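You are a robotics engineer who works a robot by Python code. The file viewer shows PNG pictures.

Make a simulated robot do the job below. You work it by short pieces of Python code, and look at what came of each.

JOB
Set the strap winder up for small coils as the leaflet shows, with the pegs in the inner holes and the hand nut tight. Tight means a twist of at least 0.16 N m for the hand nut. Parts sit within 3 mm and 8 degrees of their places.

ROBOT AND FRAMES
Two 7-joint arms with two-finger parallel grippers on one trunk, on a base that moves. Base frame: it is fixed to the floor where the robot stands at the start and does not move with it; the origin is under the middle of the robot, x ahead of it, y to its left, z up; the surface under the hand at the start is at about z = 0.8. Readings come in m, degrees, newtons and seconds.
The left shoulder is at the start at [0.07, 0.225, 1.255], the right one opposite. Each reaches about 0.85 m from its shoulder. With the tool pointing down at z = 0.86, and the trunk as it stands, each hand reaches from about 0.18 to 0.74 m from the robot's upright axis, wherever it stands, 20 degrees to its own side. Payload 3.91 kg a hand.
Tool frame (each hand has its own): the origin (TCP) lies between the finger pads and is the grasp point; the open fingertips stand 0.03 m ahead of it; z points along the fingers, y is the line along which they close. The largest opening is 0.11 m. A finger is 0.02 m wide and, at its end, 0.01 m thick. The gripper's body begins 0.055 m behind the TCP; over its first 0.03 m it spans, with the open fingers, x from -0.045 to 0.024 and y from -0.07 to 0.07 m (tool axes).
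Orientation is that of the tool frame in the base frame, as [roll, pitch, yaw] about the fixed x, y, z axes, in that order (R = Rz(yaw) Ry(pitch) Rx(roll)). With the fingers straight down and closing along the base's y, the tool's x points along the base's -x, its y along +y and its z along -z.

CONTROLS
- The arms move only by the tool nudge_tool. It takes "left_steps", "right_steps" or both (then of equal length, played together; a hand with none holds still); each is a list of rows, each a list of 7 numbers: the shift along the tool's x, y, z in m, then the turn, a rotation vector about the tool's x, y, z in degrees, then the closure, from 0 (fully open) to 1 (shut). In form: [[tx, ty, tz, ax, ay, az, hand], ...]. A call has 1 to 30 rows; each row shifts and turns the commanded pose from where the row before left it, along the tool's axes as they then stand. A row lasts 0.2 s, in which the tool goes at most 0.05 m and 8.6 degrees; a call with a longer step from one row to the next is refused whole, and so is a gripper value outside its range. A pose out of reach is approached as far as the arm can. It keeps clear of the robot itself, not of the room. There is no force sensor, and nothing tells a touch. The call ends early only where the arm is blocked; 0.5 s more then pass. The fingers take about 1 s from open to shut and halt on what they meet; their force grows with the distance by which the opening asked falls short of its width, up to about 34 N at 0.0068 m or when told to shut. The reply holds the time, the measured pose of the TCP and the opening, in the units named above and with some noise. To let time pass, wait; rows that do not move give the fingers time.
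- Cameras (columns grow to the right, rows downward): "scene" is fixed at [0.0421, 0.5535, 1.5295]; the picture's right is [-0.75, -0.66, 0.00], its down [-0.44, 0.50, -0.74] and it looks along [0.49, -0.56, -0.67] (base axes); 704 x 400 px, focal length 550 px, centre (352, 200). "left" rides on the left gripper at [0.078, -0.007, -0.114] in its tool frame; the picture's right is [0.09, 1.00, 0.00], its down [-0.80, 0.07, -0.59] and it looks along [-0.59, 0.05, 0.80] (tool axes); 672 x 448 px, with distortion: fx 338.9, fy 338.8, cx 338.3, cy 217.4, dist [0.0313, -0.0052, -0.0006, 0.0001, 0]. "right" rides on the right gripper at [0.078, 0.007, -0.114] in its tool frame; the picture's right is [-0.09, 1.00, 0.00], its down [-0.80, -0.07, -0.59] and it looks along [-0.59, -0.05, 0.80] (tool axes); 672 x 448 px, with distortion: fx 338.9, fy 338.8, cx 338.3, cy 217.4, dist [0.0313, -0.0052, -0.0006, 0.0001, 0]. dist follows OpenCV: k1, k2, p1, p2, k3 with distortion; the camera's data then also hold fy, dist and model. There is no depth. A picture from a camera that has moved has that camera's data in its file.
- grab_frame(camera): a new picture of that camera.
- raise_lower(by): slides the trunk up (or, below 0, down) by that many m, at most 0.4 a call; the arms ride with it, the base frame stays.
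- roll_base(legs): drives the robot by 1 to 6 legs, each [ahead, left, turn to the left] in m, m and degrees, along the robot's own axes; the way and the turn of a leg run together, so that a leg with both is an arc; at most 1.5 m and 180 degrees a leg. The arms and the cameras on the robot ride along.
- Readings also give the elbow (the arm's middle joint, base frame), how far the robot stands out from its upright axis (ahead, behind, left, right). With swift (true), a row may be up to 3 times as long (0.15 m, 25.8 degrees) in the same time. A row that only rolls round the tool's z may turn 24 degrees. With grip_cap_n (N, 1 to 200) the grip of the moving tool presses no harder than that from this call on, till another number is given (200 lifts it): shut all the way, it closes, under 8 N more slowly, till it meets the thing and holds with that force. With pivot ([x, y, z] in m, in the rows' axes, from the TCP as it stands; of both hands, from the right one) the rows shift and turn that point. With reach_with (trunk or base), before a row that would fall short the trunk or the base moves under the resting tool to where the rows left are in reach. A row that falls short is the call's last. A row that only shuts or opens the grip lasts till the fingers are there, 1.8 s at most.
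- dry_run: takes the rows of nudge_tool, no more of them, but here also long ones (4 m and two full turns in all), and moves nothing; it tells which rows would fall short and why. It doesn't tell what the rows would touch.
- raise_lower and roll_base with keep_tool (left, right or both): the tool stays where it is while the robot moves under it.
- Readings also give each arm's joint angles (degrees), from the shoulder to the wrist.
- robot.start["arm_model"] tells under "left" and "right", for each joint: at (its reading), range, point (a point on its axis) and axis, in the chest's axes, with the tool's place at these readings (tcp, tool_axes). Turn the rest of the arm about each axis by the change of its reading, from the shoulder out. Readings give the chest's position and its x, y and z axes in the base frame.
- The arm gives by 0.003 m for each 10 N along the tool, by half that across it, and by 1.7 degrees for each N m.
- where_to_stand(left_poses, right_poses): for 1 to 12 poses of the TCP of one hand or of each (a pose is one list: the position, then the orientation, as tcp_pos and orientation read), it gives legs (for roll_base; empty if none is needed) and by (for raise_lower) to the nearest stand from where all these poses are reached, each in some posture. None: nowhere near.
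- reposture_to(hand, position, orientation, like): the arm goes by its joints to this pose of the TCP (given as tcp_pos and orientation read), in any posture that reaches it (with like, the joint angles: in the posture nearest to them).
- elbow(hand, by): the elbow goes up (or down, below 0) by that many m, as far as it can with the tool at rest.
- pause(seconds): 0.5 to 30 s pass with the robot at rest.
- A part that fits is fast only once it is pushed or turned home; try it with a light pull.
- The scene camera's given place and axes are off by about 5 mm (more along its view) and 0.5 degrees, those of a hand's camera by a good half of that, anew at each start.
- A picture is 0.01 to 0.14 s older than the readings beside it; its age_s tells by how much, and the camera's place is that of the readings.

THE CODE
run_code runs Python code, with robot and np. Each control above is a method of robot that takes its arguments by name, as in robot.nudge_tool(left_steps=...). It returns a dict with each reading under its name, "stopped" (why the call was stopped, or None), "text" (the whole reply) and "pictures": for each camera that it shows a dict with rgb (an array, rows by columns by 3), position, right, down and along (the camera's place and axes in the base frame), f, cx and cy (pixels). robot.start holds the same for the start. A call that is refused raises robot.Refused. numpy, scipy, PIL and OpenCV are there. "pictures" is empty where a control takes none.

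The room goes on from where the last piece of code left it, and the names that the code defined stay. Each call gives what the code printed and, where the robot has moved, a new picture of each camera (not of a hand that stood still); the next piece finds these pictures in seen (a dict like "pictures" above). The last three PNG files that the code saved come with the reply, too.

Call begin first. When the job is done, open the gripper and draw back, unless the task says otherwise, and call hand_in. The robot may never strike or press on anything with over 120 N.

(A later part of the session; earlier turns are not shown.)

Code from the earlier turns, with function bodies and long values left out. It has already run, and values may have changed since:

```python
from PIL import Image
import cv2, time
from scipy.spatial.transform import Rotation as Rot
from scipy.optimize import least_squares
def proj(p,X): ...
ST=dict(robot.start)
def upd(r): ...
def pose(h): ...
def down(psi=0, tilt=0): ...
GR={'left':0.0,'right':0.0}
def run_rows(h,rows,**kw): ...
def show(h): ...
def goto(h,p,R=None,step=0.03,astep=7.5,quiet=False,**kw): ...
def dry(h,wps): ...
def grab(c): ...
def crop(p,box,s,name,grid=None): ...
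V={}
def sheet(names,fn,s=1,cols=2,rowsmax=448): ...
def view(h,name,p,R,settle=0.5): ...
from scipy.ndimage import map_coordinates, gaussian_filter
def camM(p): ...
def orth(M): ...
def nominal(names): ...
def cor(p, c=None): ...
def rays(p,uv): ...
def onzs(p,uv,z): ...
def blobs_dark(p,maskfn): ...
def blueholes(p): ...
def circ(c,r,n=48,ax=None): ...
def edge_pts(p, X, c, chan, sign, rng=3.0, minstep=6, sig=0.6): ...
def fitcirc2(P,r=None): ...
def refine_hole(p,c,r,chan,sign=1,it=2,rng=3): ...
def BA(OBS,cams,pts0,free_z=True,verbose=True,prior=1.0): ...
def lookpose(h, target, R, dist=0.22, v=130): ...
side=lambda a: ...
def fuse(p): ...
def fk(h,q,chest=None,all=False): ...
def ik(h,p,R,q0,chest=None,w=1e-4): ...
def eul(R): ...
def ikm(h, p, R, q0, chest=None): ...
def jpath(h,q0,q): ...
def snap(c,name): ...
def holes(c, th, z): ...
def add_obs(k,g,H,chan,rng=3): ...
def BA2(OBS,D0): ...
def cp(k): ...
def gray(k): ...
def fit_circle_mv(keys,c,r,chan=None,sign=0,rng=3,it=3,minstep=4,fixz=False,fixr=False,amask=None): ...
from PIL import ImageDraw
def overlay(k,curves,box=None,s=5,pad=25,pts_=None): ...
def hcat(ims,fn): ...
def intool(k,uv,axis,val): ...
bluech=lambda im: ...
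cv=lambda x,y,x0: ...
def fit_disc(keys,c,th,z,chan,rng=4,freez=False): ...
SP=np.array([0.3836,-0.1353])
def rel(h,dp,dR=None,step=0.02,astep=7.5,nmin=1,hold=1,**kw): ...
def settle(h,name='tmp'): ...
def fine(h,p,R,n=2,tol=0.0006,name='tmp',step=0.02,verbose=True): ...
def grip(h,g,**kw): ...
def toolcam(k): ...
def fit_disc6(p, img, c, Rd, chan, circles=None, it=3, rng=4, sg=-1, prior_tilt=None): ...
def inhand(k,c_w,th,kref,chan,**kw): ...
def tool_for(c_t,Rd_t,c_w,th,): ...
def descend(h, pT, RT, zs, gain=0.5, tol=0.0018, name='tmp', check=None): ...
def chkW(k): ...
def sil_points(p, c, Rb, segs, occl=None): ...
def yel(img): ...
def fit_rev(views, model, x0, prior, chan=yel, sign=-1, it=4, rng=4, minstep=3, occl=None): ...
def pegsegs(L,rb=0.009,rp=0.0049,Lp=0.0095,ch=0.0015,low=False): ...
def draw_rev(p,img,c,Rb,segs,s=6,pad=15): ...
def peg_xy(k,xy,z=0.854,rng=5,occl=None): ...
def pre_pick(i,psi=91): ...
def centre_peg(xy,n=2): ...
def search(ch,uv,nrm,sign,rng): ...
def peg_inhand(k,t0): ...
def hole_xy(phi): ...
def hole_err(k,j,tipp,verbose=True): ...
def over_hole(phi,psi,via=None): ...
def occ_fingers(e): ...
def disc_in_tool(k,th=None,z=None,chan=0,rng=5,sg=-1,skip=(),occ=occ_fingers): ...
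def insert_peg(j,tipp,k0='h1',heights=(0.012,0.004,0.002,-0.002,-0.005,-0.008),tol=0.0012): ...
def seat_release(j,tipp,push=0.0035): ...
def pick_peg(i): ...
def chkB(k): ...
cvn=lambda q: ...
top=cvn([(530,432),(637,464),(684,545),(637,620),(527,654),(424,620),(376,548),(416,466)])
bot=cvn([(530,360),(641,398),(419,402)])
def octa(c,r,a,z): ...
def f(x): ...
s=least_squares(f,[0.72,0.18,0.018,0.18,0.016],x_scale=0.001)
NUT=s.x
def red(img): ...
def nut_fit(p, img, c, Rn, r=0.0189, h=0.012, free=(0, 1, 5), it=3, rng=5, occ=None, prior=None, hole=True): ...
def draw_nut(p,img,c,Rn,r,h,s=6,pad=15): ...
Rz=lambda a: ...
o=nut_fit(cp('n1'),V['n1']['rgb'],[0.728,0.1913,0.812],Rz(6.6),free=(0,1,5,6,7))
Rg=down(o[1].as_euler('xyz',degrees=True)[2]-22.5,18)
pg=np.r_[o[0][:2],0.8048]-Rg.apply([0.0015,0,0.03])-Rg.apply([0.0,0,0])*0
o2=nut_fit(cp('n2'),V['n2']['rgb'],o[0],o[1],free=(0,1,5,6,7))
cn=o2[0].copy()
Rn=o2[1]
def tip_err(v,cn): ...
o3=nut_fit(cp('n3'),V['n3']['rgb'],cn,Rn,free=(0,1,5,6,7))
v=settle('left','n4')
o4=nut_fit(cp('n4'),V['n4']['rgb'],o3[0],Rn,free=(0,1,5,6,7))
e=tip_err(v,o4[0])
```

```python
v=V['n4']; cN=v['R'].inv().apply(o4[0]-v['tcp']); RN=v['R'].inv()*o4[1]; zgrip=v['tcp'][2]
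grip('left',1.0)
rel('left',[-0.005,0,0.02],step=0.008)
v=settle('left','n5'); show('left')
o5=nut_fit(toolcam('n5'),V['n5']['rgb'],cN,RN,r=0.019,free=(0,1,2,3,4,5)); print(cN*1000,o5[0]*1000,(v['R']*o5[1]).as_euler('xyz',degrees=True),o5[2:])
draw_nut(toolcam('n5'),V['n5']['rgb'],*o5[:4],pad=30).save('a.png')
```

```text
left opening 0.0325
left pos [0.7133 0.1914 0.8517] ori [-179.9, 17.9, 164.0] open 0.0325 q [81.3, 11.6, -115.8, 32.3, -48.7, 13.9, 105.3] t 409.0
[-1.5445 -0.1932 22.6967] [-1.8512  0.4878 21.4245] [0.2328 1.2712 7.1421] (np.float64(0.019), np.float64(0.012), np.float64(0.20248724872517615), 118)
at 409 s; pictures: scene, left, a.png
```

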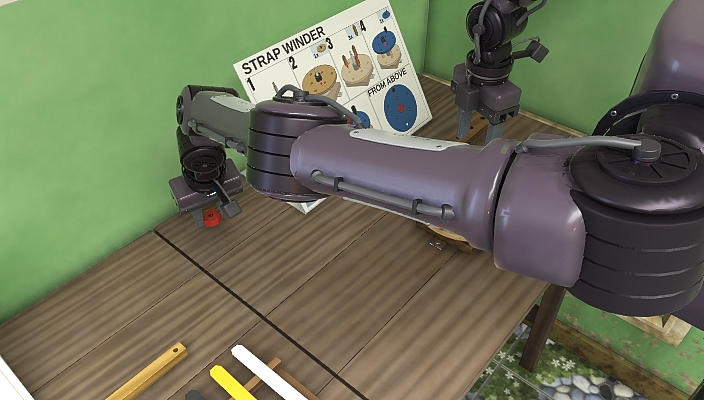

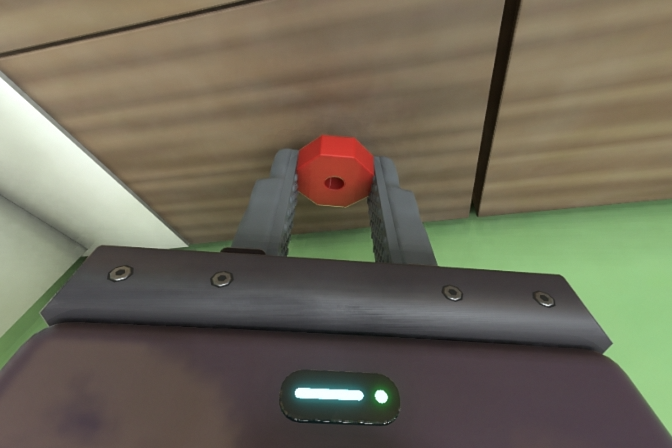

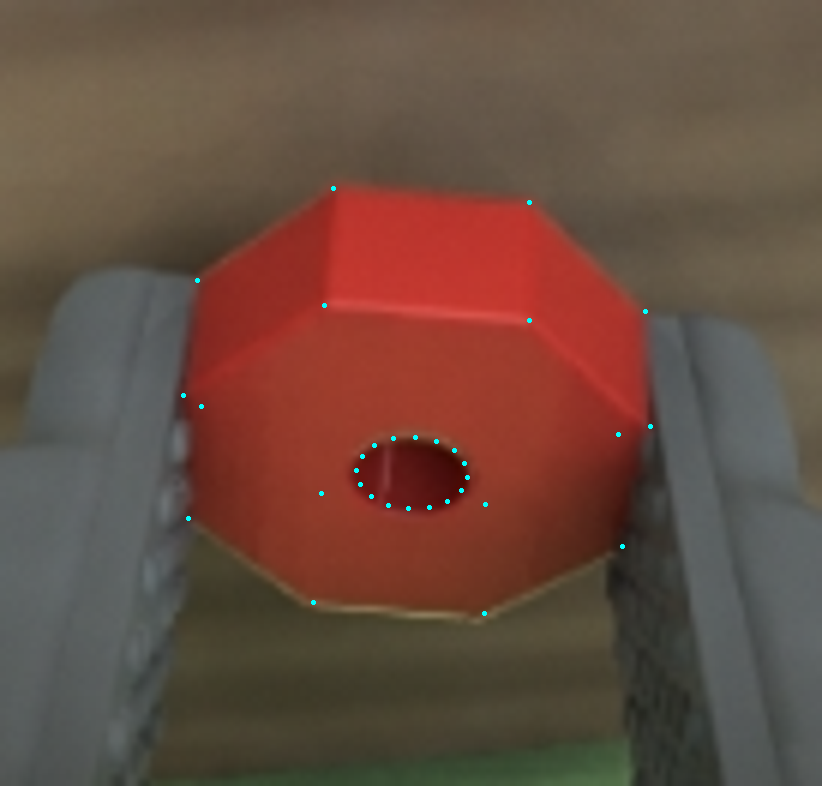

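```python
for psi in (90,180,270):
    q,e,m=ikm('right',np.array([0.46,0.05,0.832]),down(psi),np.array([100,10,-115,90,-65,5,0.])); print(psi,q.round(0),round(e,4),round(m))
goto('right',(0.39,-0.22,1.03),down(80),quiet=True)
goto('left',(0.66,0.17,0.89),Rg,quiet=True)
Rg2=down(-45,18)
goto('left',(0.455,0.055,0.875),Rg2)
v=fine('left',(0.455,0.055,zgrip+0.008),Rg2,n=1,name='n6')
o6=nut_fit(toolcam('n6'),V['n6']['rgb'],cN,RN,r=0.019,free=(0,1,2,3,4,5)); print(o6[0]*1000,(v['R']*o6[1]).as_euler('xyz',degrees=True),o6[2:])
rel('left',[0,0,zgrip-0.0003-v['tcp'][2]],step=0.003); settle('left','n7'); show('left')
GR['left']=0.6; run_rows('left',[[0,0,0,0,0,0,0.6]]*3); upd(robot.pause(seconds=0.5))
rel('left',[0,0,0.04],step=0.015)
v=settle('left','n8')
cn=V['n7']['tcp']+V['n7']['R'].apply(cN); cn[2]=0.812
o8=nut_fit(cp('n8'),V['n8']['rgb'],cn,Rz((V['n7']['R']*RN).as_euler('xyz',degrees=True)[2]),r=0.019,free=(0,1,5,6,7)); print(o8[0],o8[1].as_euler('xyz',degrees=True),o8[2:])
```

```text
90 [  86.   -3. -118.   72.  -62.    5.   78.] 0.0 20
180 [  86.   -3. -118.   72.  -62.    5.  -12.] 0.0 20
270 [  86.   -3. -118.   72.  -62.    5. -102.] 0.0 20
left pos [0.454  0.0537 0.8732] ori [-179.9, 18.2, 135.1] open 0.0325 q [89.8, 31.9, -114.6, 107.3, -49.7, -15.9, 115.6] t 414.0
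fine left err mm [-0.8  0.   1.1] deg [-0.31 -0.28 -0.19] t 415.7
[-2.1018  0.3689 21.8771] [  0.8242   1.4086 -21.8977] (np.float64(0.019), np.float64(0.012), np.float64(0.20372022701082665), 118)
left pos [0.4572 0.0555 0.8326] ori [180.0, 17.7, 135.2] open 0.0325 q [84.9, 30.2, -116.3, 102.4, -45.9, -17.6, 111.8] t 417.1
[0.4612 0.0493 0.812 ] [  0.      0.    -22.957] (np.float64(0.018904774573317972), np.float64(0.012047624970047088), np.float64(0.2849098908066488), 108)
at 420 s; pictures: scene, right, left
```

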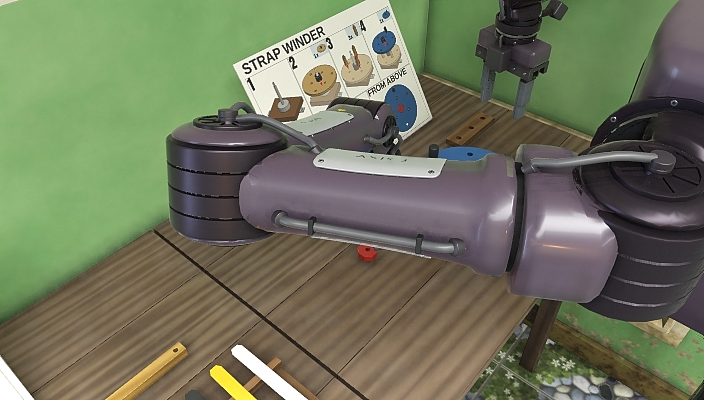

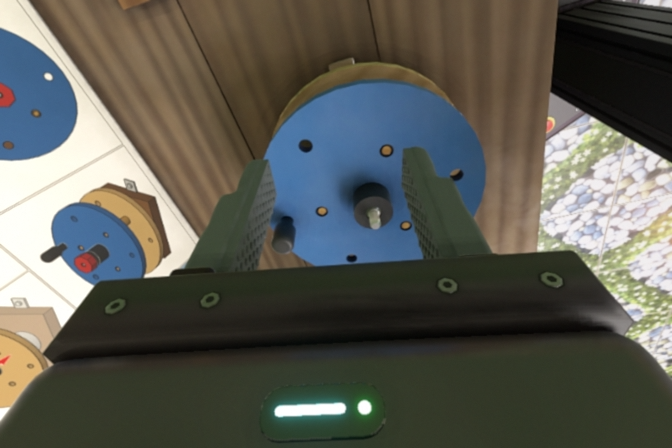

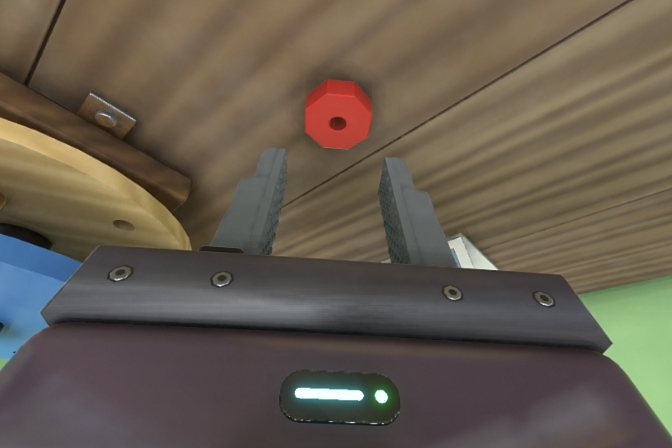

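```python
goto('left',(0.45,0.12,0.95),down(-50,15),quiet=True)
goto('left',(0.42,0.32,1.0),down(-80,10))
goto('right',(0.42,-0.10,1.03),down(175),quiet=True)
Rg=down(269.5)
goto('right',(0.4612,0.0493,1.0),Rg)
goto('right',(0.4612,0.0493,0.89),Rg,quiet=True)
v=fine('right',(0.4612,0.0493,0.862),Rg,n=1,name='n9')
cn=o8[0].copy(); Rn=o8[1]
def centre_nut(dz,name):
    global cn,Rn
    v=V[name]; o=nut_fit(cp(name),V[name]['rgb'],cn,Rn,r=0.019,free=(0,1,5,6,7)); cn=o[0]; Rn=o[1]
    t=v['R'].inv().apply(cn-v['tcp']); a=((v['R'].inv()*Rn).as_euler('xyz',degrees=True)[2])%45-22.5
    print('nut in tool',(t*1000).round(2),'ang',round(a,2),o[2:]); return t-[0,0,dz],a
e,a=centre_nut(0.0205,'n9')
rel('right',v['R'].apply(e-[0,0,0.006]),Rz(-a),step=0.01); v=settle('right','n10')
e,a=centre_nut(0.0205,'n10')
rel('right',v['R'].apply(e),step=0.005); v=settle('right','n10')
e,a=centre_nut(0.0205,'n10'); show('right')
```

```text
left pos [0.4206 0.3209 0.9993] ori [-179.9, 10.2, 100.2] open 0.0446 q [116.2, 74.6, -117.9, 113.6, -77.3, 11.9, 48.8] t 423.7
right pos [0.4615 0.0503 1.0003] ori [-180.0, 0.0, 89.3] open 0.0601 q [125.4, -6.4, -130.3, 91.6, -44.1, 33.9, -80.0] t 430.1
fine right err mm [ 0.2 -0.6  0.1] deg [ 0.1  -0.38 -0.19] t 433.4
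nut in tool [ 2.01 -3.28 49.91] ang 0.21 (np.float64(0.01923416044444847), np.float64(0.010374769447563723), np.float64(0.18548275000069855), 111)
nut in tool [-0.91  0.6  26.2 ] ang -0.47 (np.float64(0.019285329064351653), np.float64(0.010485626479830517), np.float64(0.22729297251105998), 121)
nut in tool [-0.29 -0.02 20.21] ang 0.32 (np.float64(0.019369885002097433), np.float64(0.010547412908868237), np.float64(0.20805744162208978), 126)
right pos [0.4572 0.0507 0.8318] ori [180.0, 0.2, 89.5] open 0.0601 q [93.9, -6.8, -127.5, 76.4, -53.6, 11.9, -93.5] t 436.2
at 436 s; pictures: scene, right, left
```

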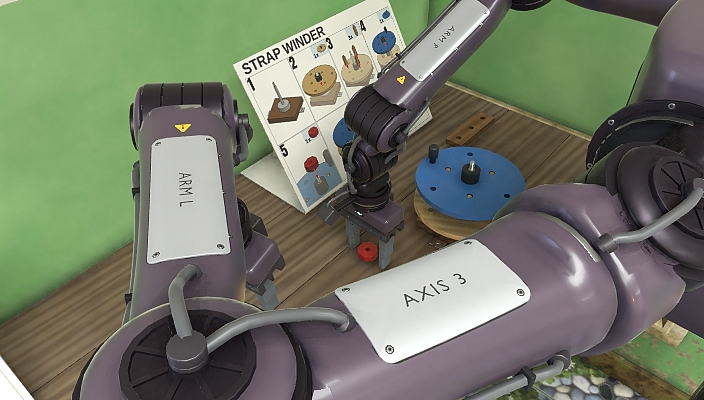

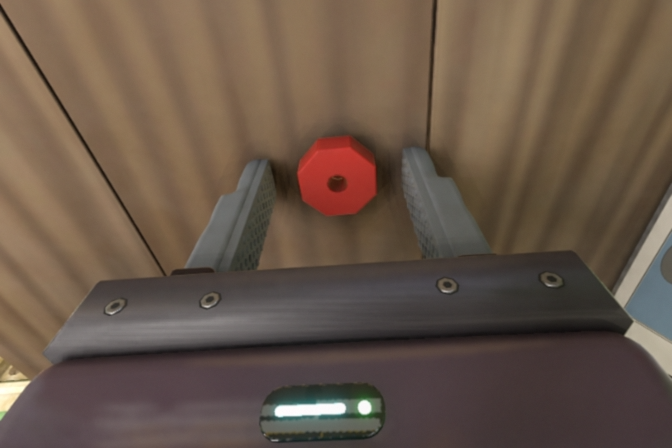

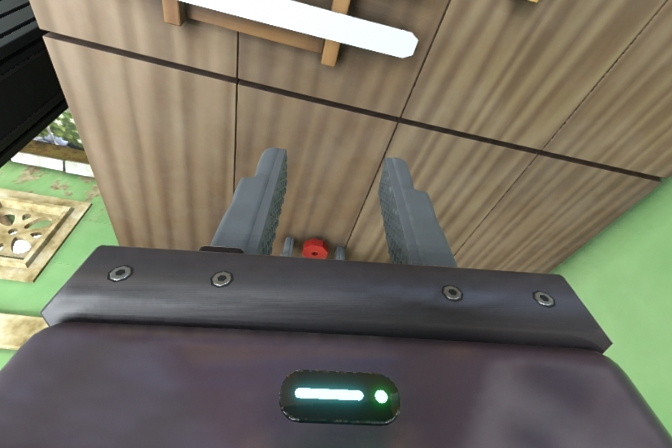

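```python
v=V['n10']; cN=v['R'].inv().apply(cn-v['tcp']); RN=v['R'].inv()*Rn
grip('right',1.0)
rel('right',[0,0,0.02],step=0.008); rel('right',[0,0,0.07],step=0.02)
v=settle('right','m1'); show('right')
o=nut_fit(toolcam('m1'),V['m1']['rgb'],cN,RN,r=0.0192,h=0.011,free=(0,1,5,6,7)); print(cN*1000,o[0]*1000,o[1].as_euler('xyz',degrees=True),o[2:])
im1=draw_nut(toolcam('m1'),V['m1']['rgb'],*o[:4],pad=20)
goto('right',(0.44,0.02,1.0),down(269.5),quiet=True)
goto('right',(0.3836,-0.1353,1.0),down(330),step=0.02)
grip('left',0)
goto('left',(0.39,0.12,0.99),down(270,30),quiet=True)
goto('left',(0.3836,0.01,0.955),down(270,52),step=0.02)
v=fine('right',(0.3836,-0.1353,0.979),down(330),n=2,name='m2')
snap('left','o5')
cw=v['tcp']+v['R'].apply(o[0]); Rw=v['R']*o[1]
hcat([im1,overlay('o5',[Rw.apply(octa((0,0),0.019,0,0))+cw,Rw.apply(octa((0,0),0.019,0,-0.012))+cw,circ([*SP,0.9387],0.004,8),circ([*SP,0.922],0.016,24)],s=8,pad=20)],'a.png')
```

```text
right opening 0.0324
right pos [0.4567 0.0492 0.9229] ori [-179.8, 0.4, 89.3] open 0.0324 q [104.5, -2.5, -120.6, 84.9, -60.3, 17.0, -91.5] t 441.7
[-0.2872 -0.016  20.2075] [ 0.5467 -0.7178 20.2075] [-179.7934   -0.1021  112.815 ] (np.float64(0.01864506158734814), np.float64(0.011818155337335937), np.float64(0.20666131298242513), 122)
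right pos [ 0.383  -0.1345  0.9998] ori [180.0, -0.3, 150.1] open 0.0324 q [127.0, 33.1, -128.8, 125.6, -59.1, 15.4, -153.8] t 445.0
left opening 0.11
left pos [0.3827 0.01   0.9548] ori [179.6, 52.0, 89.4] open 0.11 q [86.3, 53.7, -113.6, 120.6, -21.5, 9.6, 61.5] t 451.1
fine right err mm [ 0.1 -0.2 -0.5] deg [-0.11 -0.14  0.04] t 453.6
at 454 s; pictures: scene, right, left, a.png
```

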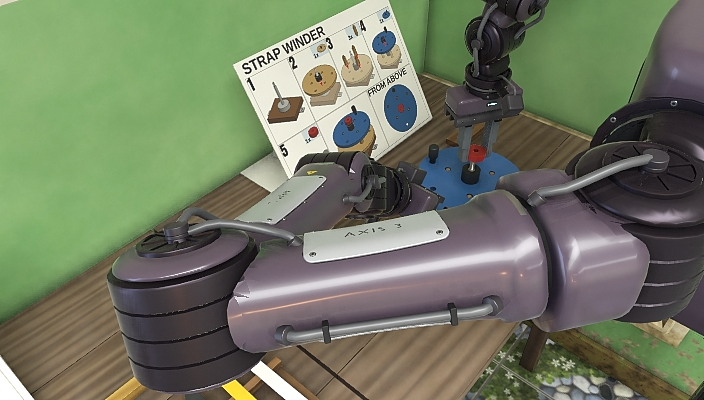

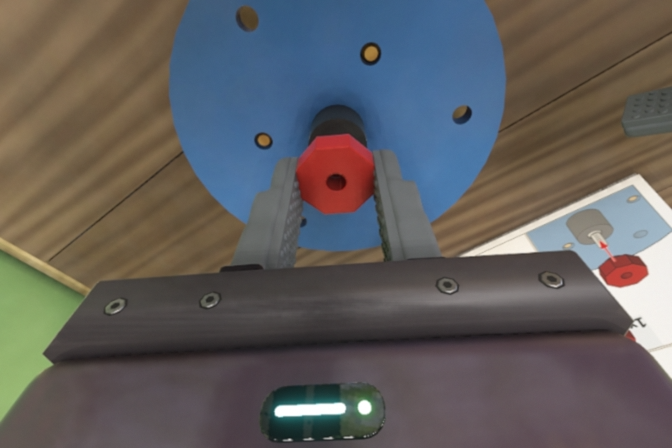

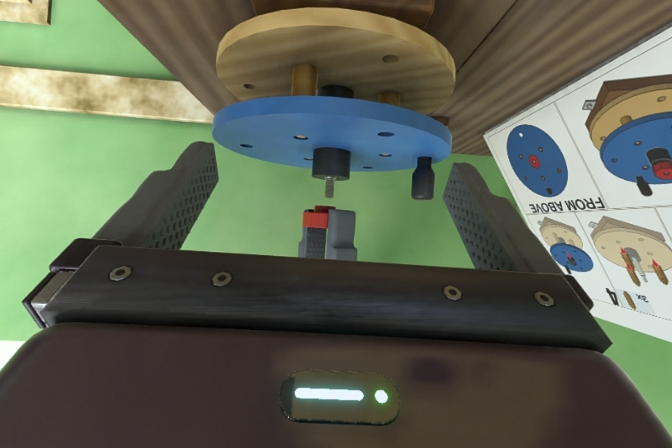

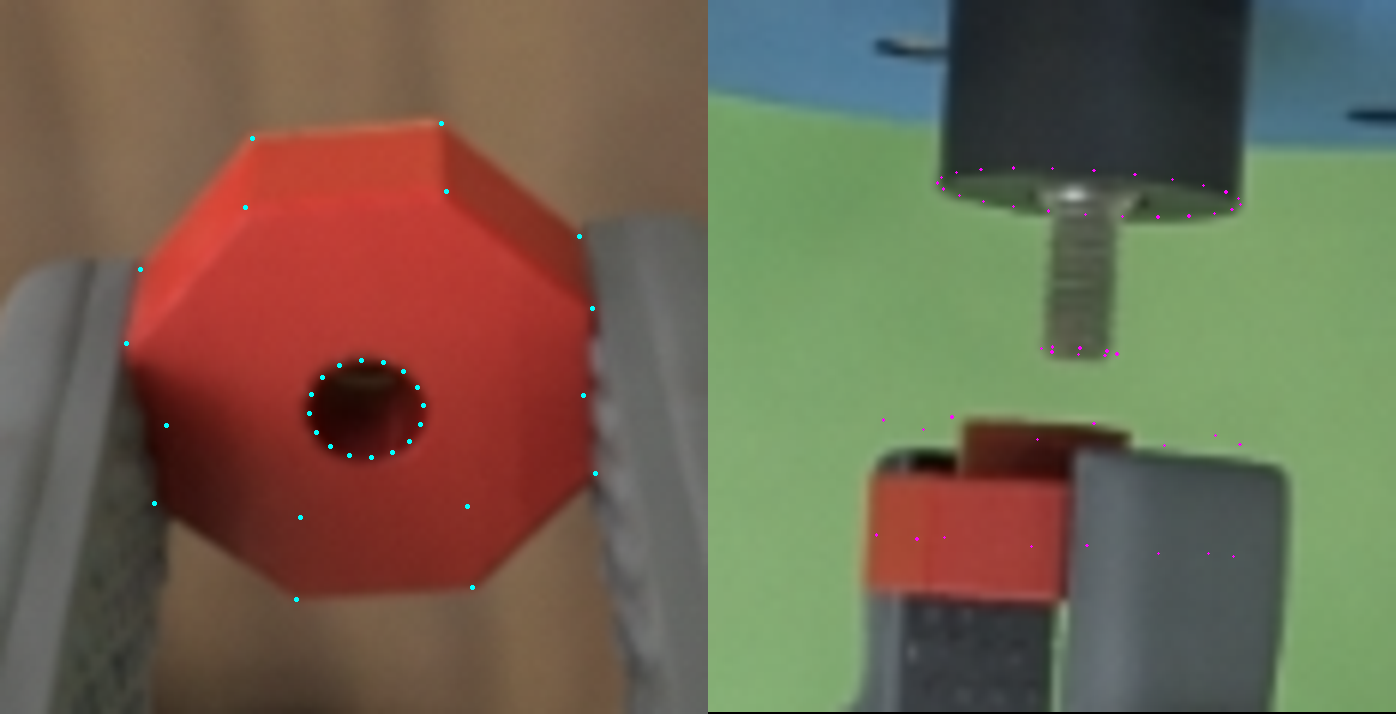

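```python
rel('right',[0,0,0.002],Rz(-60))
v=settle('right','m3'); snap('left','o6')
ray_o=toolcam('m3')['position']; k_=(0.0152-ray_o[2])/(o[0][2]-ray_o[2]); c2=ray_o+(o[0]-ray_o)*k_; r2=o[2]*k_; print(c2*1000,r2)
cw=v['tcp']+v['R'].apply(c2); Rw=v['R']*o[1]
overlay('o6',[Rw.apply(octa((0,0),r2,0,0))+cw,Rw.apply(octa((0,0),r2,0,-0.012))+cw,Rw.apply(circ((0,0,-0.017),0.009,16))+cw,circ([*SP,0.9387],0.004,8),circ([*SP,0.922],0.016,24)],s=12,pad=16).save('a.png')
```

```text
[ 3.4955 -0.4342 15.2   ] 0.017944958853936592
at 456 s; pictures: scene, right, a.png
```

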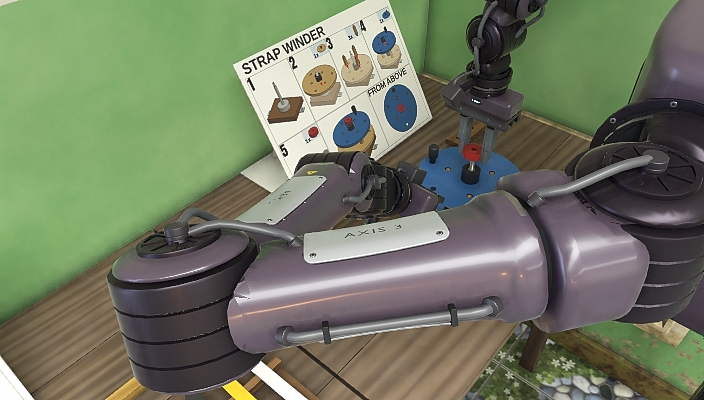

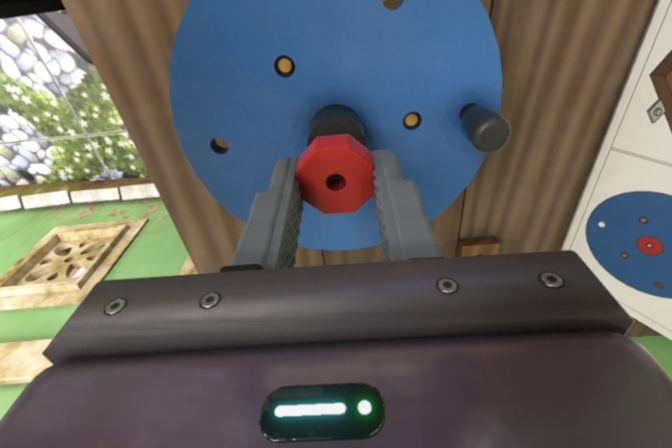

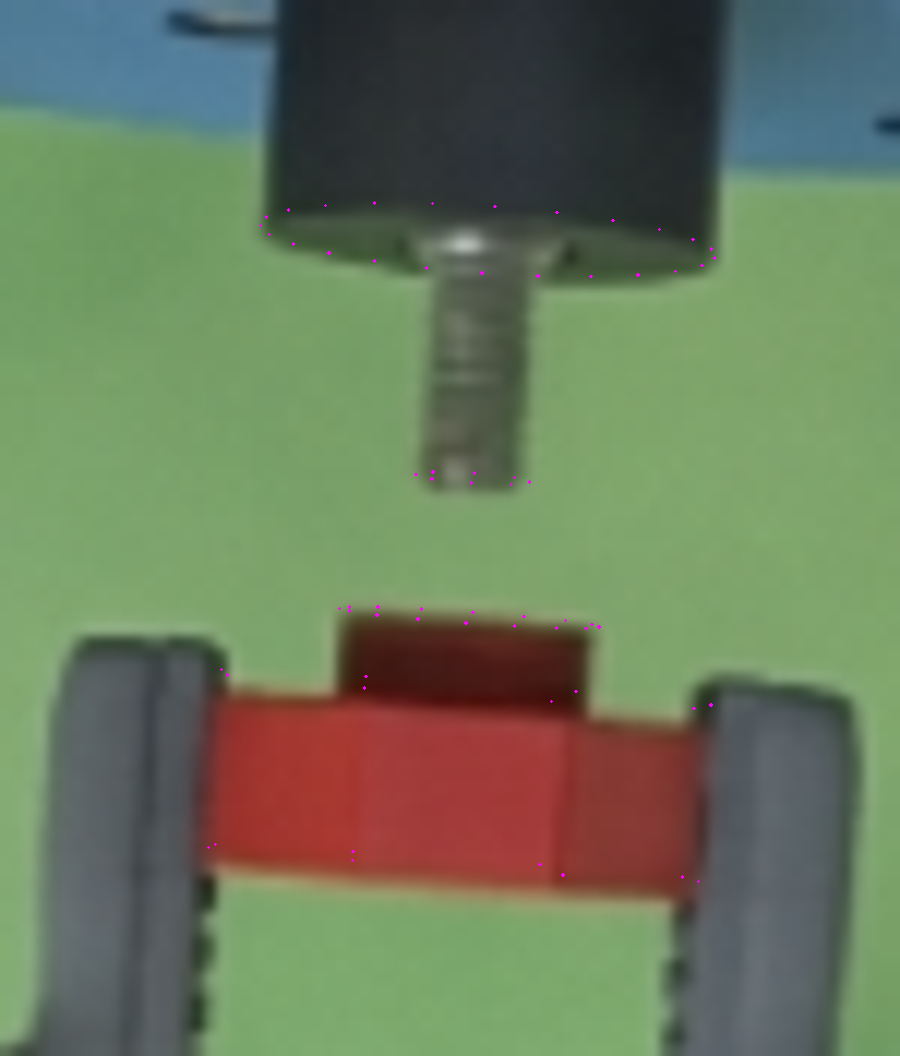

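```python
k_=(0.0145-ray_o[2])/(o[0][2]-ray_o[2]); cN=ray_o+(o[0]-ray_o)*k_; rN=o[2]*k_; RN=o[1]; print(cN*1000,rN)
rel('right',[0,0,0.03])
Rg=down(180)
goto('right',(0.40,-0.30,1.01),Rg,quiet=True)
goto('right',(0.42,-0.36,0.87),Rg,quiet=True)
v=fine('right',(0.42,-0.36,0.838),Rg,n=1,name='m4')
rel('right',[0,0,0.8322-v['tcp'][2]],step=0.003); v=settle('right','m5'); show('right')
def nut_tool(k,c,Rn,free=(0,1,5,6,7)):
    o=nut_fit(toolcam(k),V[k]['rgb'],c,Rn,r=rN,h=0.012,free=free); a=(o[1].as_euler('xyz',degrees=True)[2])%45-22.5
    print('nut in tool',(o[0]*1000).round(2),'ang',round(a,2),'r,h',round(o[2]*1000,2),round(o[3]*1000,2),round(o[4],2),o[5]); return o[0],o[1],a
c,Rn,a=nut_tool('m5',cN,RN)
grip('right',0.55); v=settle('right','m6'); c,Rn,a=nut_tool('m6',cN,RN)
for i in range(3):
    dz=0.0012 if i==0 else 0
    rel('right',v['R'].apply([c[0],c[1]+0.0003,0])+[0,0,dz]); v=settle('right','m6')
    c,Rn,a=nut_tool('m6',[0,-0.0003,0.0157],RN)
    if abs(c[0])<0.0003 and abs(c[1]+0.0003)<0.0008: break
show('right')
```

```text
[ 3.9077 -0.3946 14.5   ] 0.01784709224502116
fine right err mm [-0.8  0.6 -0.4] deg [-0.17  0.01  0.02] t 464.6
right pos [ 0.4203 -0.3605  0.8322] ori [-179.8, 0.0, 0.0] open 0.0324 q [95.4, 66.4, -124.4, 101.7, -60.4, -3.6, -56.2] t 466.0
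nut in tool [ 3.31 -0.44 14.5 ] ang 0.16 r,h 18.08 14.4 0.31 124
right opening 0.0493
nut in tool [ 3.14 -0.75 14.5 ] ang 0.34 r,h 18.52 12.33 0.14 128
nut in tool [-0.09  0.04 15.7 ] ang 0.11 r,h 18.41 11.77 0.2 122
right pos [ 0.4229 -0.3597  0.8339] ori [-179.7, 0.0, 0.0] open 0.0493 q [95.4, 65.9, -124.2, 101.2, -60.5, -3.2, -56.2] t 469.3
at 469 s; pictures: scene, right
```

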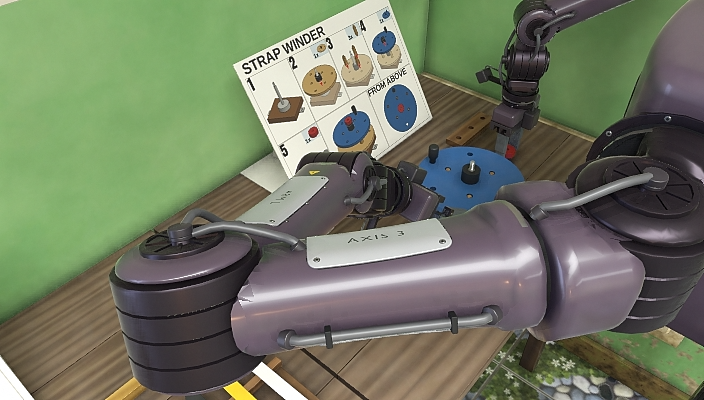

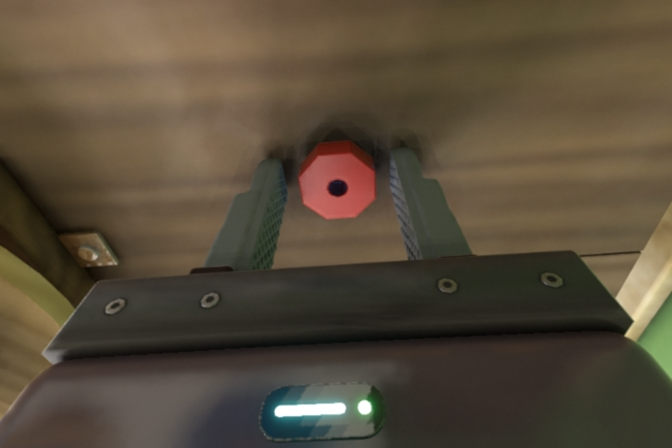

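```python
grip('right',1.0,grip_cap_n=16); upd(robot.pause(seconds=0.5))
rel('right',[0,0,0.02],step=0.008); v=settle('right','m7'); cN,RN,a=nut_tool('m7',[0,0,0.0157],RN); print(ST['right_opening'])
goto('right',(0.42,-0.34,1.0),Rg,quiet=True)
goto('right',(0.3836,-0.1353,1.0),Rg,quiet=True,step=0.02)
v=fine('right',(0.3836,-0.1353,0.978),Rg,n=1,name='m8')
THB=182.6
def occ_nut(e): return (e[:,1]>238)|((e[:,1]>130)&(e[:,0]>268)&(e[:,0]<402))|((e[:,1]>174)&(e[:,0]>235)&(e[:,0]<440))
def blue_tool(k,verbose=True):
    global THB
    c,Rd,txt=disc_in_tool(k,th=THB,z=0.900,chan=2,skip=(),occ=occ_nut)
    if verbose: print(txt)
    return c,Rd
c,Rd=blue_tool('m8'); tip=c+Rd.apply([0,0,0.0387]); print('stud tip in tool',tip*1000,'axis',Rd.apply([0,0,1]))
cN,RN,a=nut_tool('m8',cN,RN)
snap('left','o7'); crop(V['o7'],(295,155,365,240),12,'a.png')
```

```text
right opening 0.0328
nut in tool [-0.39 -0.45 15.7 ] ang -0.38 r,h 18.14 12.57 0.23 122
0.0328
fine right err mm [ 0.8 -0.1  0.6] deg [0.05 0.15 0.02] t 480.7
disc [ 0.3842 -0.1355  0.8998] eul [   0.     -0.21 -177.33] used [(3, 36), (4, 36), (5, 36), (6, 74)] res 0.036
stud tip in tool [ 1.3879  0.1936 38.9042] axis [ 0.0061  0.0006 -1.    ]
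nut in tool [-0.25 -0.44 15.7 ] ang -0.27 r,h 18.24 12.14 0.21 122
at 481 s; pictures: scene, right, a.png
```

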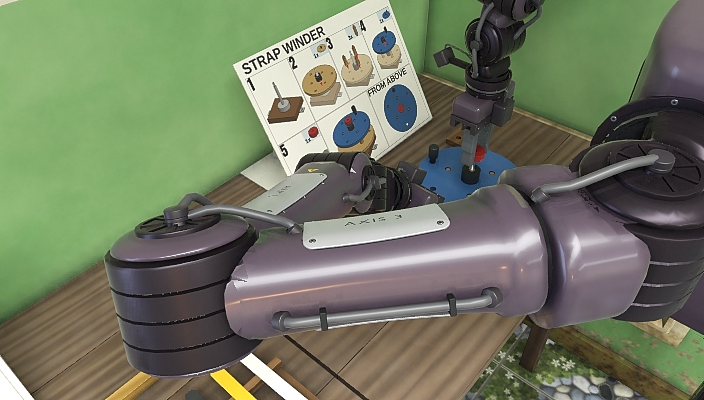

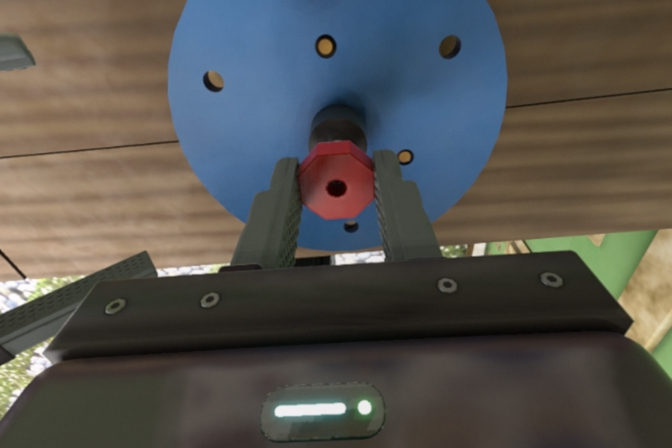

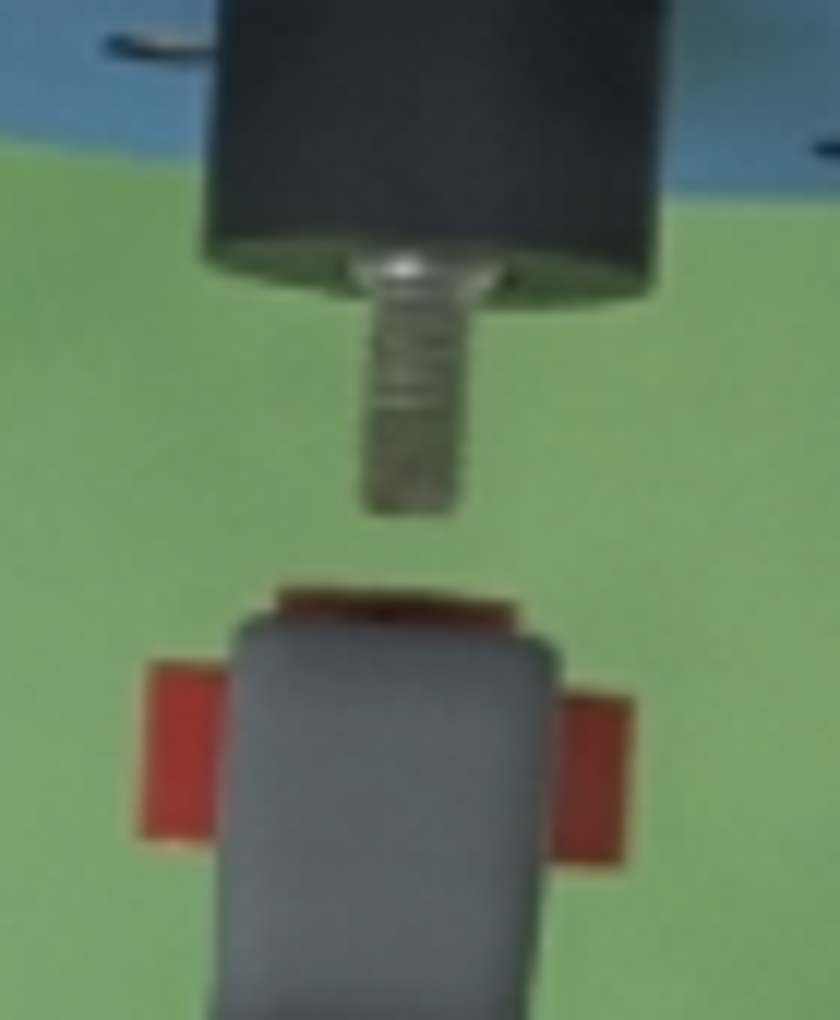

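```python
def ony(p,uv,y):
    d=rays(p,uv); o=np.array(p['position']); return o+d*((y-o[1])/d[:,1])[:,None]
def plane_img(k,xs,zs,y=SP[1]):
    p=cp(k); XX,ZZ=np.meshgrid(xs,zs); uv=proj(p,np.c_[XX.ravel(),np.full(XX.size,y),ZZ.ravel()])
    return np.stack([map_coordinates(V[k]['rgb'][...,i].astype(float),[uv[:,1],uv[:,0]],order=3).reshape(XX.shape) for i in range(3)],-1)
XS=SP[0]+np.arange(-0.035,0.035,0.0001); ZS=np.arange(0.975,0.905,-0.0001)
def side_img(k):
    im=plane_img(k,XS,ZS); I=Image.fromarray(np.clip(im,0,255).astype(np.uint8)); d=ImageDraw.Draw(I)
    for z in np.arange(0.91,0.975,0.005):
        yy=(0.975-z)/0.0001; d.line((0,yy,30,yy),fill=(255,255,0)); d.text((32,yy-5),f'{z:.3f}',fill=(255,255,0))
    return I,im
def centre_at(im,z0,z1,half,w=0.002):
    r=im[(ZS>=z0)&(ZS<=z1)].mean(0); g=np.linalg.norm(np.gradient(r,axis=0),axis=1); xs=XS-SP[0]
    out=[]
    for s in (-1,1):
        m=np.abs(xs-s*half)<w; gg=g[m]; k=gg.argmax(); sel=np.abs(np.arange(len(gg))-k)<=8; out.append((xs[m][sel]*gg[sel]**2).sum()/(gg[sel]**2).sum())
    return 1000*np.mean(out),1000*(out[1]-out[0])
I,im=side_img('o7'); I.save('a.png')
print('hub',centre_at(im,0.916,0.920,0.016),'stud',centre_at(im,0.930,0.937,0.0035),'boss',centre_at(im,0.9452,0.9458,0.0085),'nut',centre_at(im,0.952,0.960,0.017))
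```

```text
hub (np.float64(0.2769396279234202), np.float64(31.875210015496343)) stud (np.float64(-0.0562274903361758), np.float64(7.047949710022662)) boss (np.float64(-0.4221739745831595), np.float64(16.834977369015064)) nut (np.float64(-0.3905765280425005), np.float64(33.97713625814108))
at 481 s; pictures: a.png
```

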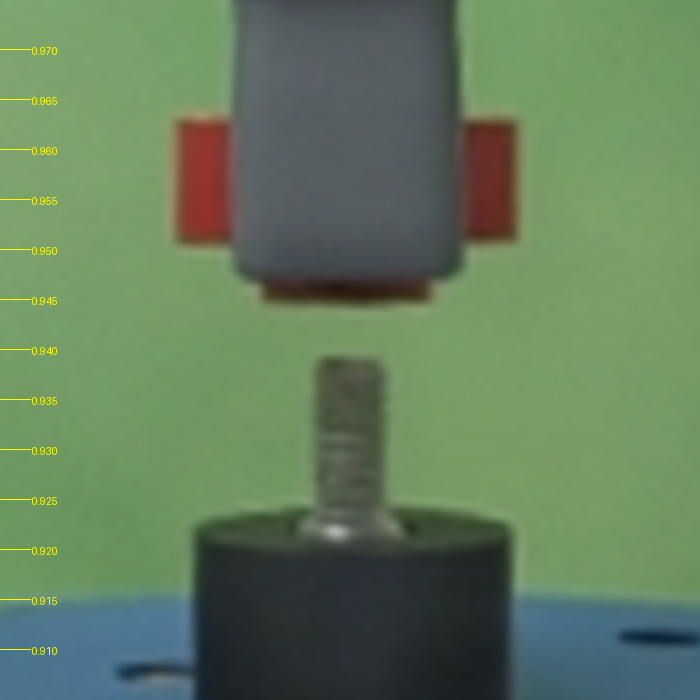

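```python
def redtop(im):
    rd=red(im); cols=(np.abs(XS-SP[0])<0.02); m=(rd[:,cols]>35).sum(1); idx=np.where(m>25)[0]
    # sub-pixel top edge of the octagon from the red columns
    cc=np.where(rd[idx[0]+40]>45)[0]; cc=cc[5:-5] if len(cc)>20 else cc; pr=rd[:,cc].mean(1); g=np.gradient(pr); k=idx[0]-15+g[idx[0]-15:idx[0]+25].argmax(); sel=np.arange(k-8,k+9)
    return (ZS[sel]*g[sel]**2).sum()/(g[sel]**2).sum()
def status(k='m9',side=True):
    v=settle('right',k); c,Rd=blue_tool(k,False); tip=c+Rd.apply([0,0,0.0387]); s=f"tip in tool {(tip*1000).round(2)} tilt {Rd.apply([0,0,1])[:2]} tcp {v['tcp']} psi {(v['R'].as_euler('xyz',degrees=True)[2]+180)%360:.1f} disc {(v['R']*Rd).as_euler('xyz',degrees=True)[2]%360:.1f} open {ST['right_opening']}"
    if side:
        snap('left','o8'); I,im=side_img('o8')
        try: s+=f' nut top {redtop(im):.4f}'
        except Exception as ex: s+=' nut hidden'
        SI.append(I)
    print(s); return tip
SI=[]
print(redtop(im))
TIP0=np.array([0.00075,-0.0003])
v=V['m8']
for dz in (0.004,0.003,0.003,0.003):
    e=v['R'].apply(np.r_[tip[:2]-TIP0,0]); rel('right',[0.7*e[0],0.7*e[1],-dz],step=0.002)
    tip0=tip; tip=status(); v=V['m9']
    if tip0[2]-tip[2]<dz-0.0012: print('contact'); break
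hcat(SI[-3:],'a.png')
```

```text
0.9626905640205173
tip in tool [ 1.33  0.83 35.69] tilt [0.0077 0.0009] tcp [ 0.3828 -0.1344  0.9746] psi 179.9 disc 182.6 open 0.0328 nut top 0.9594
tip in tool [ 0.62 -0.22 32.78] tilt [0.0071 0.0003] tcp [ 0.3837 -0.1355  0.9715] psi 180.0 disc 182.6 open 0.0328 nut top 0.9565
tip in tool [ 0.65 -0.43 29.94] tilt [ 0.0054 -0.0002] tcp [ 0.3839 -0.1356  0.9688] psi 179.9 disc 182.6 open 0.0328 nut top 0.9536
tip in tool [ 0.8  -0.56 27.02] tilt [0.0072 0.0003] tcp [ 0.383  -0.1353  0.9664] psi 180.0 disc 182.6 open 0.0328 nut top 0.9506
at 486 s; pictures: scene, right
```

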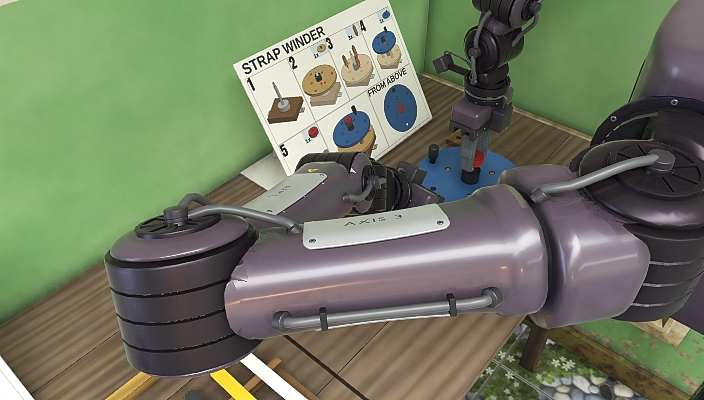

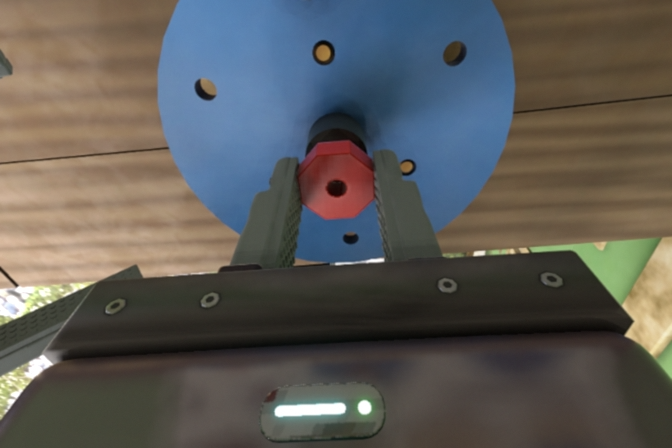

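```python
for dz in (0.0015,0.0015,0.0015,0.0015):
    e=v['R'].apply(np.r_[tip[:2]-TIP0,0]); rel('right',[0.5*e[0],0.5*e[1],-dz],step=0.002)
    tip0=tip; tip=status(); v=V['m9']
    if tip0[2]-tip[2]<0.0005: print('contact'); break
hcat(SI[-2:],'a.png')
```

```text
tip in tool [ 1.14 -0.26 25.37] tilt [0.0069 0.0004] tcp [ 0.3824 -0.1351  0.9646] psi 179.9 disc 182.6 open 0.0328 nut top 0.9490
tip in tool [ 0.83 -0.57 23.72] tilt [ 0.0058 -0.0003] tcp [ 0.3836 -0.1351  0.9631] psi 180.0 disc 182.6 open 0.0328 nut top 0.9473
tip in tool [ 1.07 -0.23 22.2 ] tilt [ 0.0061 -0.0002] tcp [ 0.3826 -0.1352  0.9613] psi 180.0 disc 182.7 open 0.0328 nut top 0.9456
tip in tool [ 1.09 -0.24 22.18] tilt [ 0.0063 -0.0006] tcp [ 0.3826 -0.1352  0.9613] psi 180.0 disc 182.7 open 0.0328 nut top 0.9455
contact
at 490 s; pictures: scene, right, a.png
```

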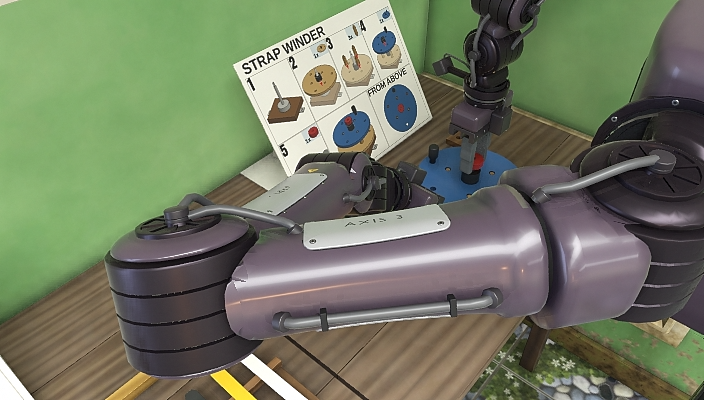

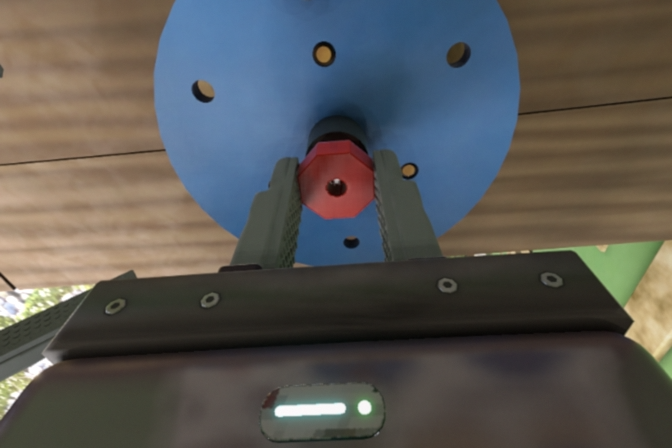

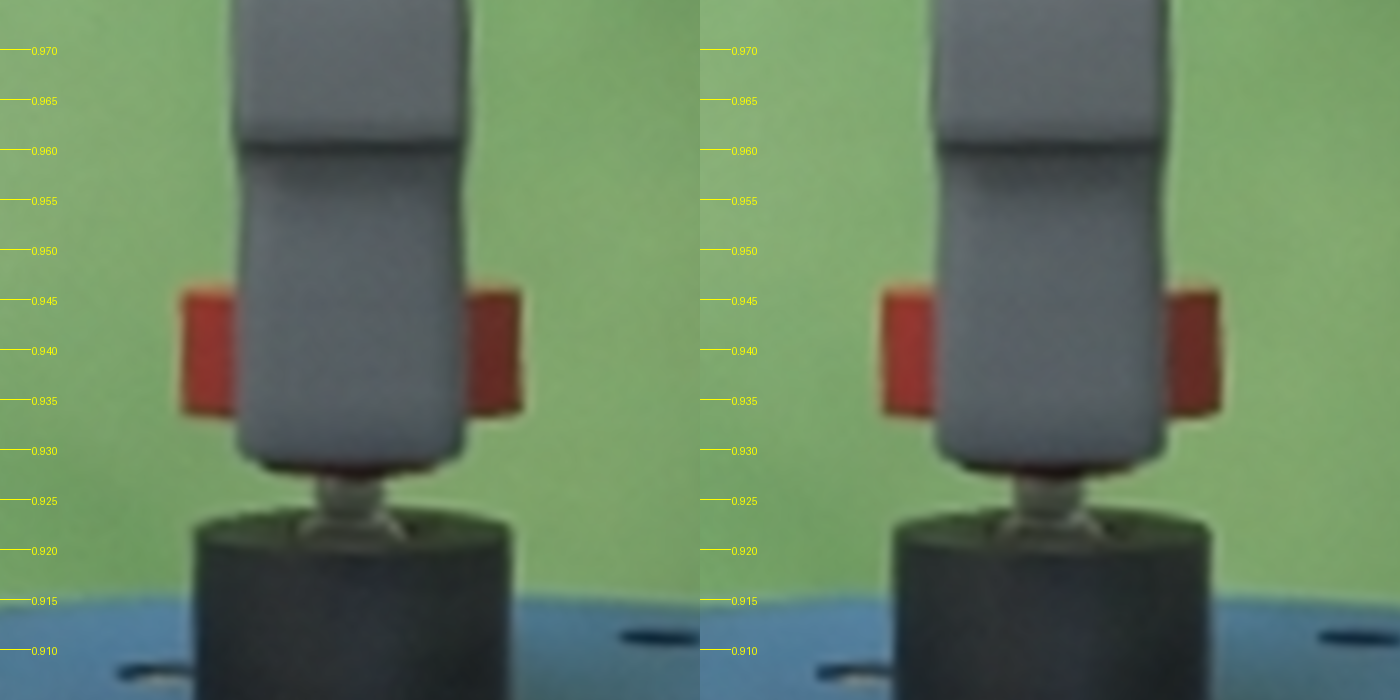

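```python
def turn(deg,dz=0.0,rate=15,**kw):
    n=int(np.ceil(abs(deg)/rate)); rows=[[0,0,dz/n,0,0,deg/n,GR['right']]]*n+[[0,0,0,0,0,0,GR['right']]]
    return run_rows('right',rows,**kw)
for i in range(4):
    turn(45 if i<3 else 35,rate=12); tip=status(); print('   ',ST['right_joint angles'])
hcat(SI[-2:],'a.png')
```

```text
tip in tool [ 0.96 -0.47 22.05] tilt [ 0.002  -0.0015] tcp [ 0.383  -0.1346  0.9611] psi 135.2 disc 182.6 open 0.0328 nut top 0.9476
    [106.9, 38.4, -114.9, 122.1, -71.1, 3.6, 36.2]
tip in tool [ 0.81 -0.47 21.81] tilt [ 0.0007 -0.    ] tcp [ 0.3831 -0.1346  0.9615] psi 90.2 disc 182.7 open 0.0328 nut top 0.9451
    [107.4, 38.2, -115.3, 122.1, -70.8, 4.0, 81.3]
tip in tool [ 0.61 -0.47 21.68] tilt [-0.0002 -0.0007] tcp [ 0.3829 -0.1349  0.9605] psi 45.0 disc 182.7 open 0.0328 nut top 0.9462
    [106.9, 38.3, -115.0, 122.0, -70.9, 3.6, 126.5]
tip in tool [ 0.6  -0.35 21.53] tilt [-0.0027  0.0008] tcp [ 0.383  -0.1348  0.9598] psi 10.0 disc 182.6 open 0.0328 nut top 0.9453
    [105.3, 39.3, -112.3, 122.2, -73.1, 3.0, 161.2]
at 496 s; pictures: scene, right, a.png
```

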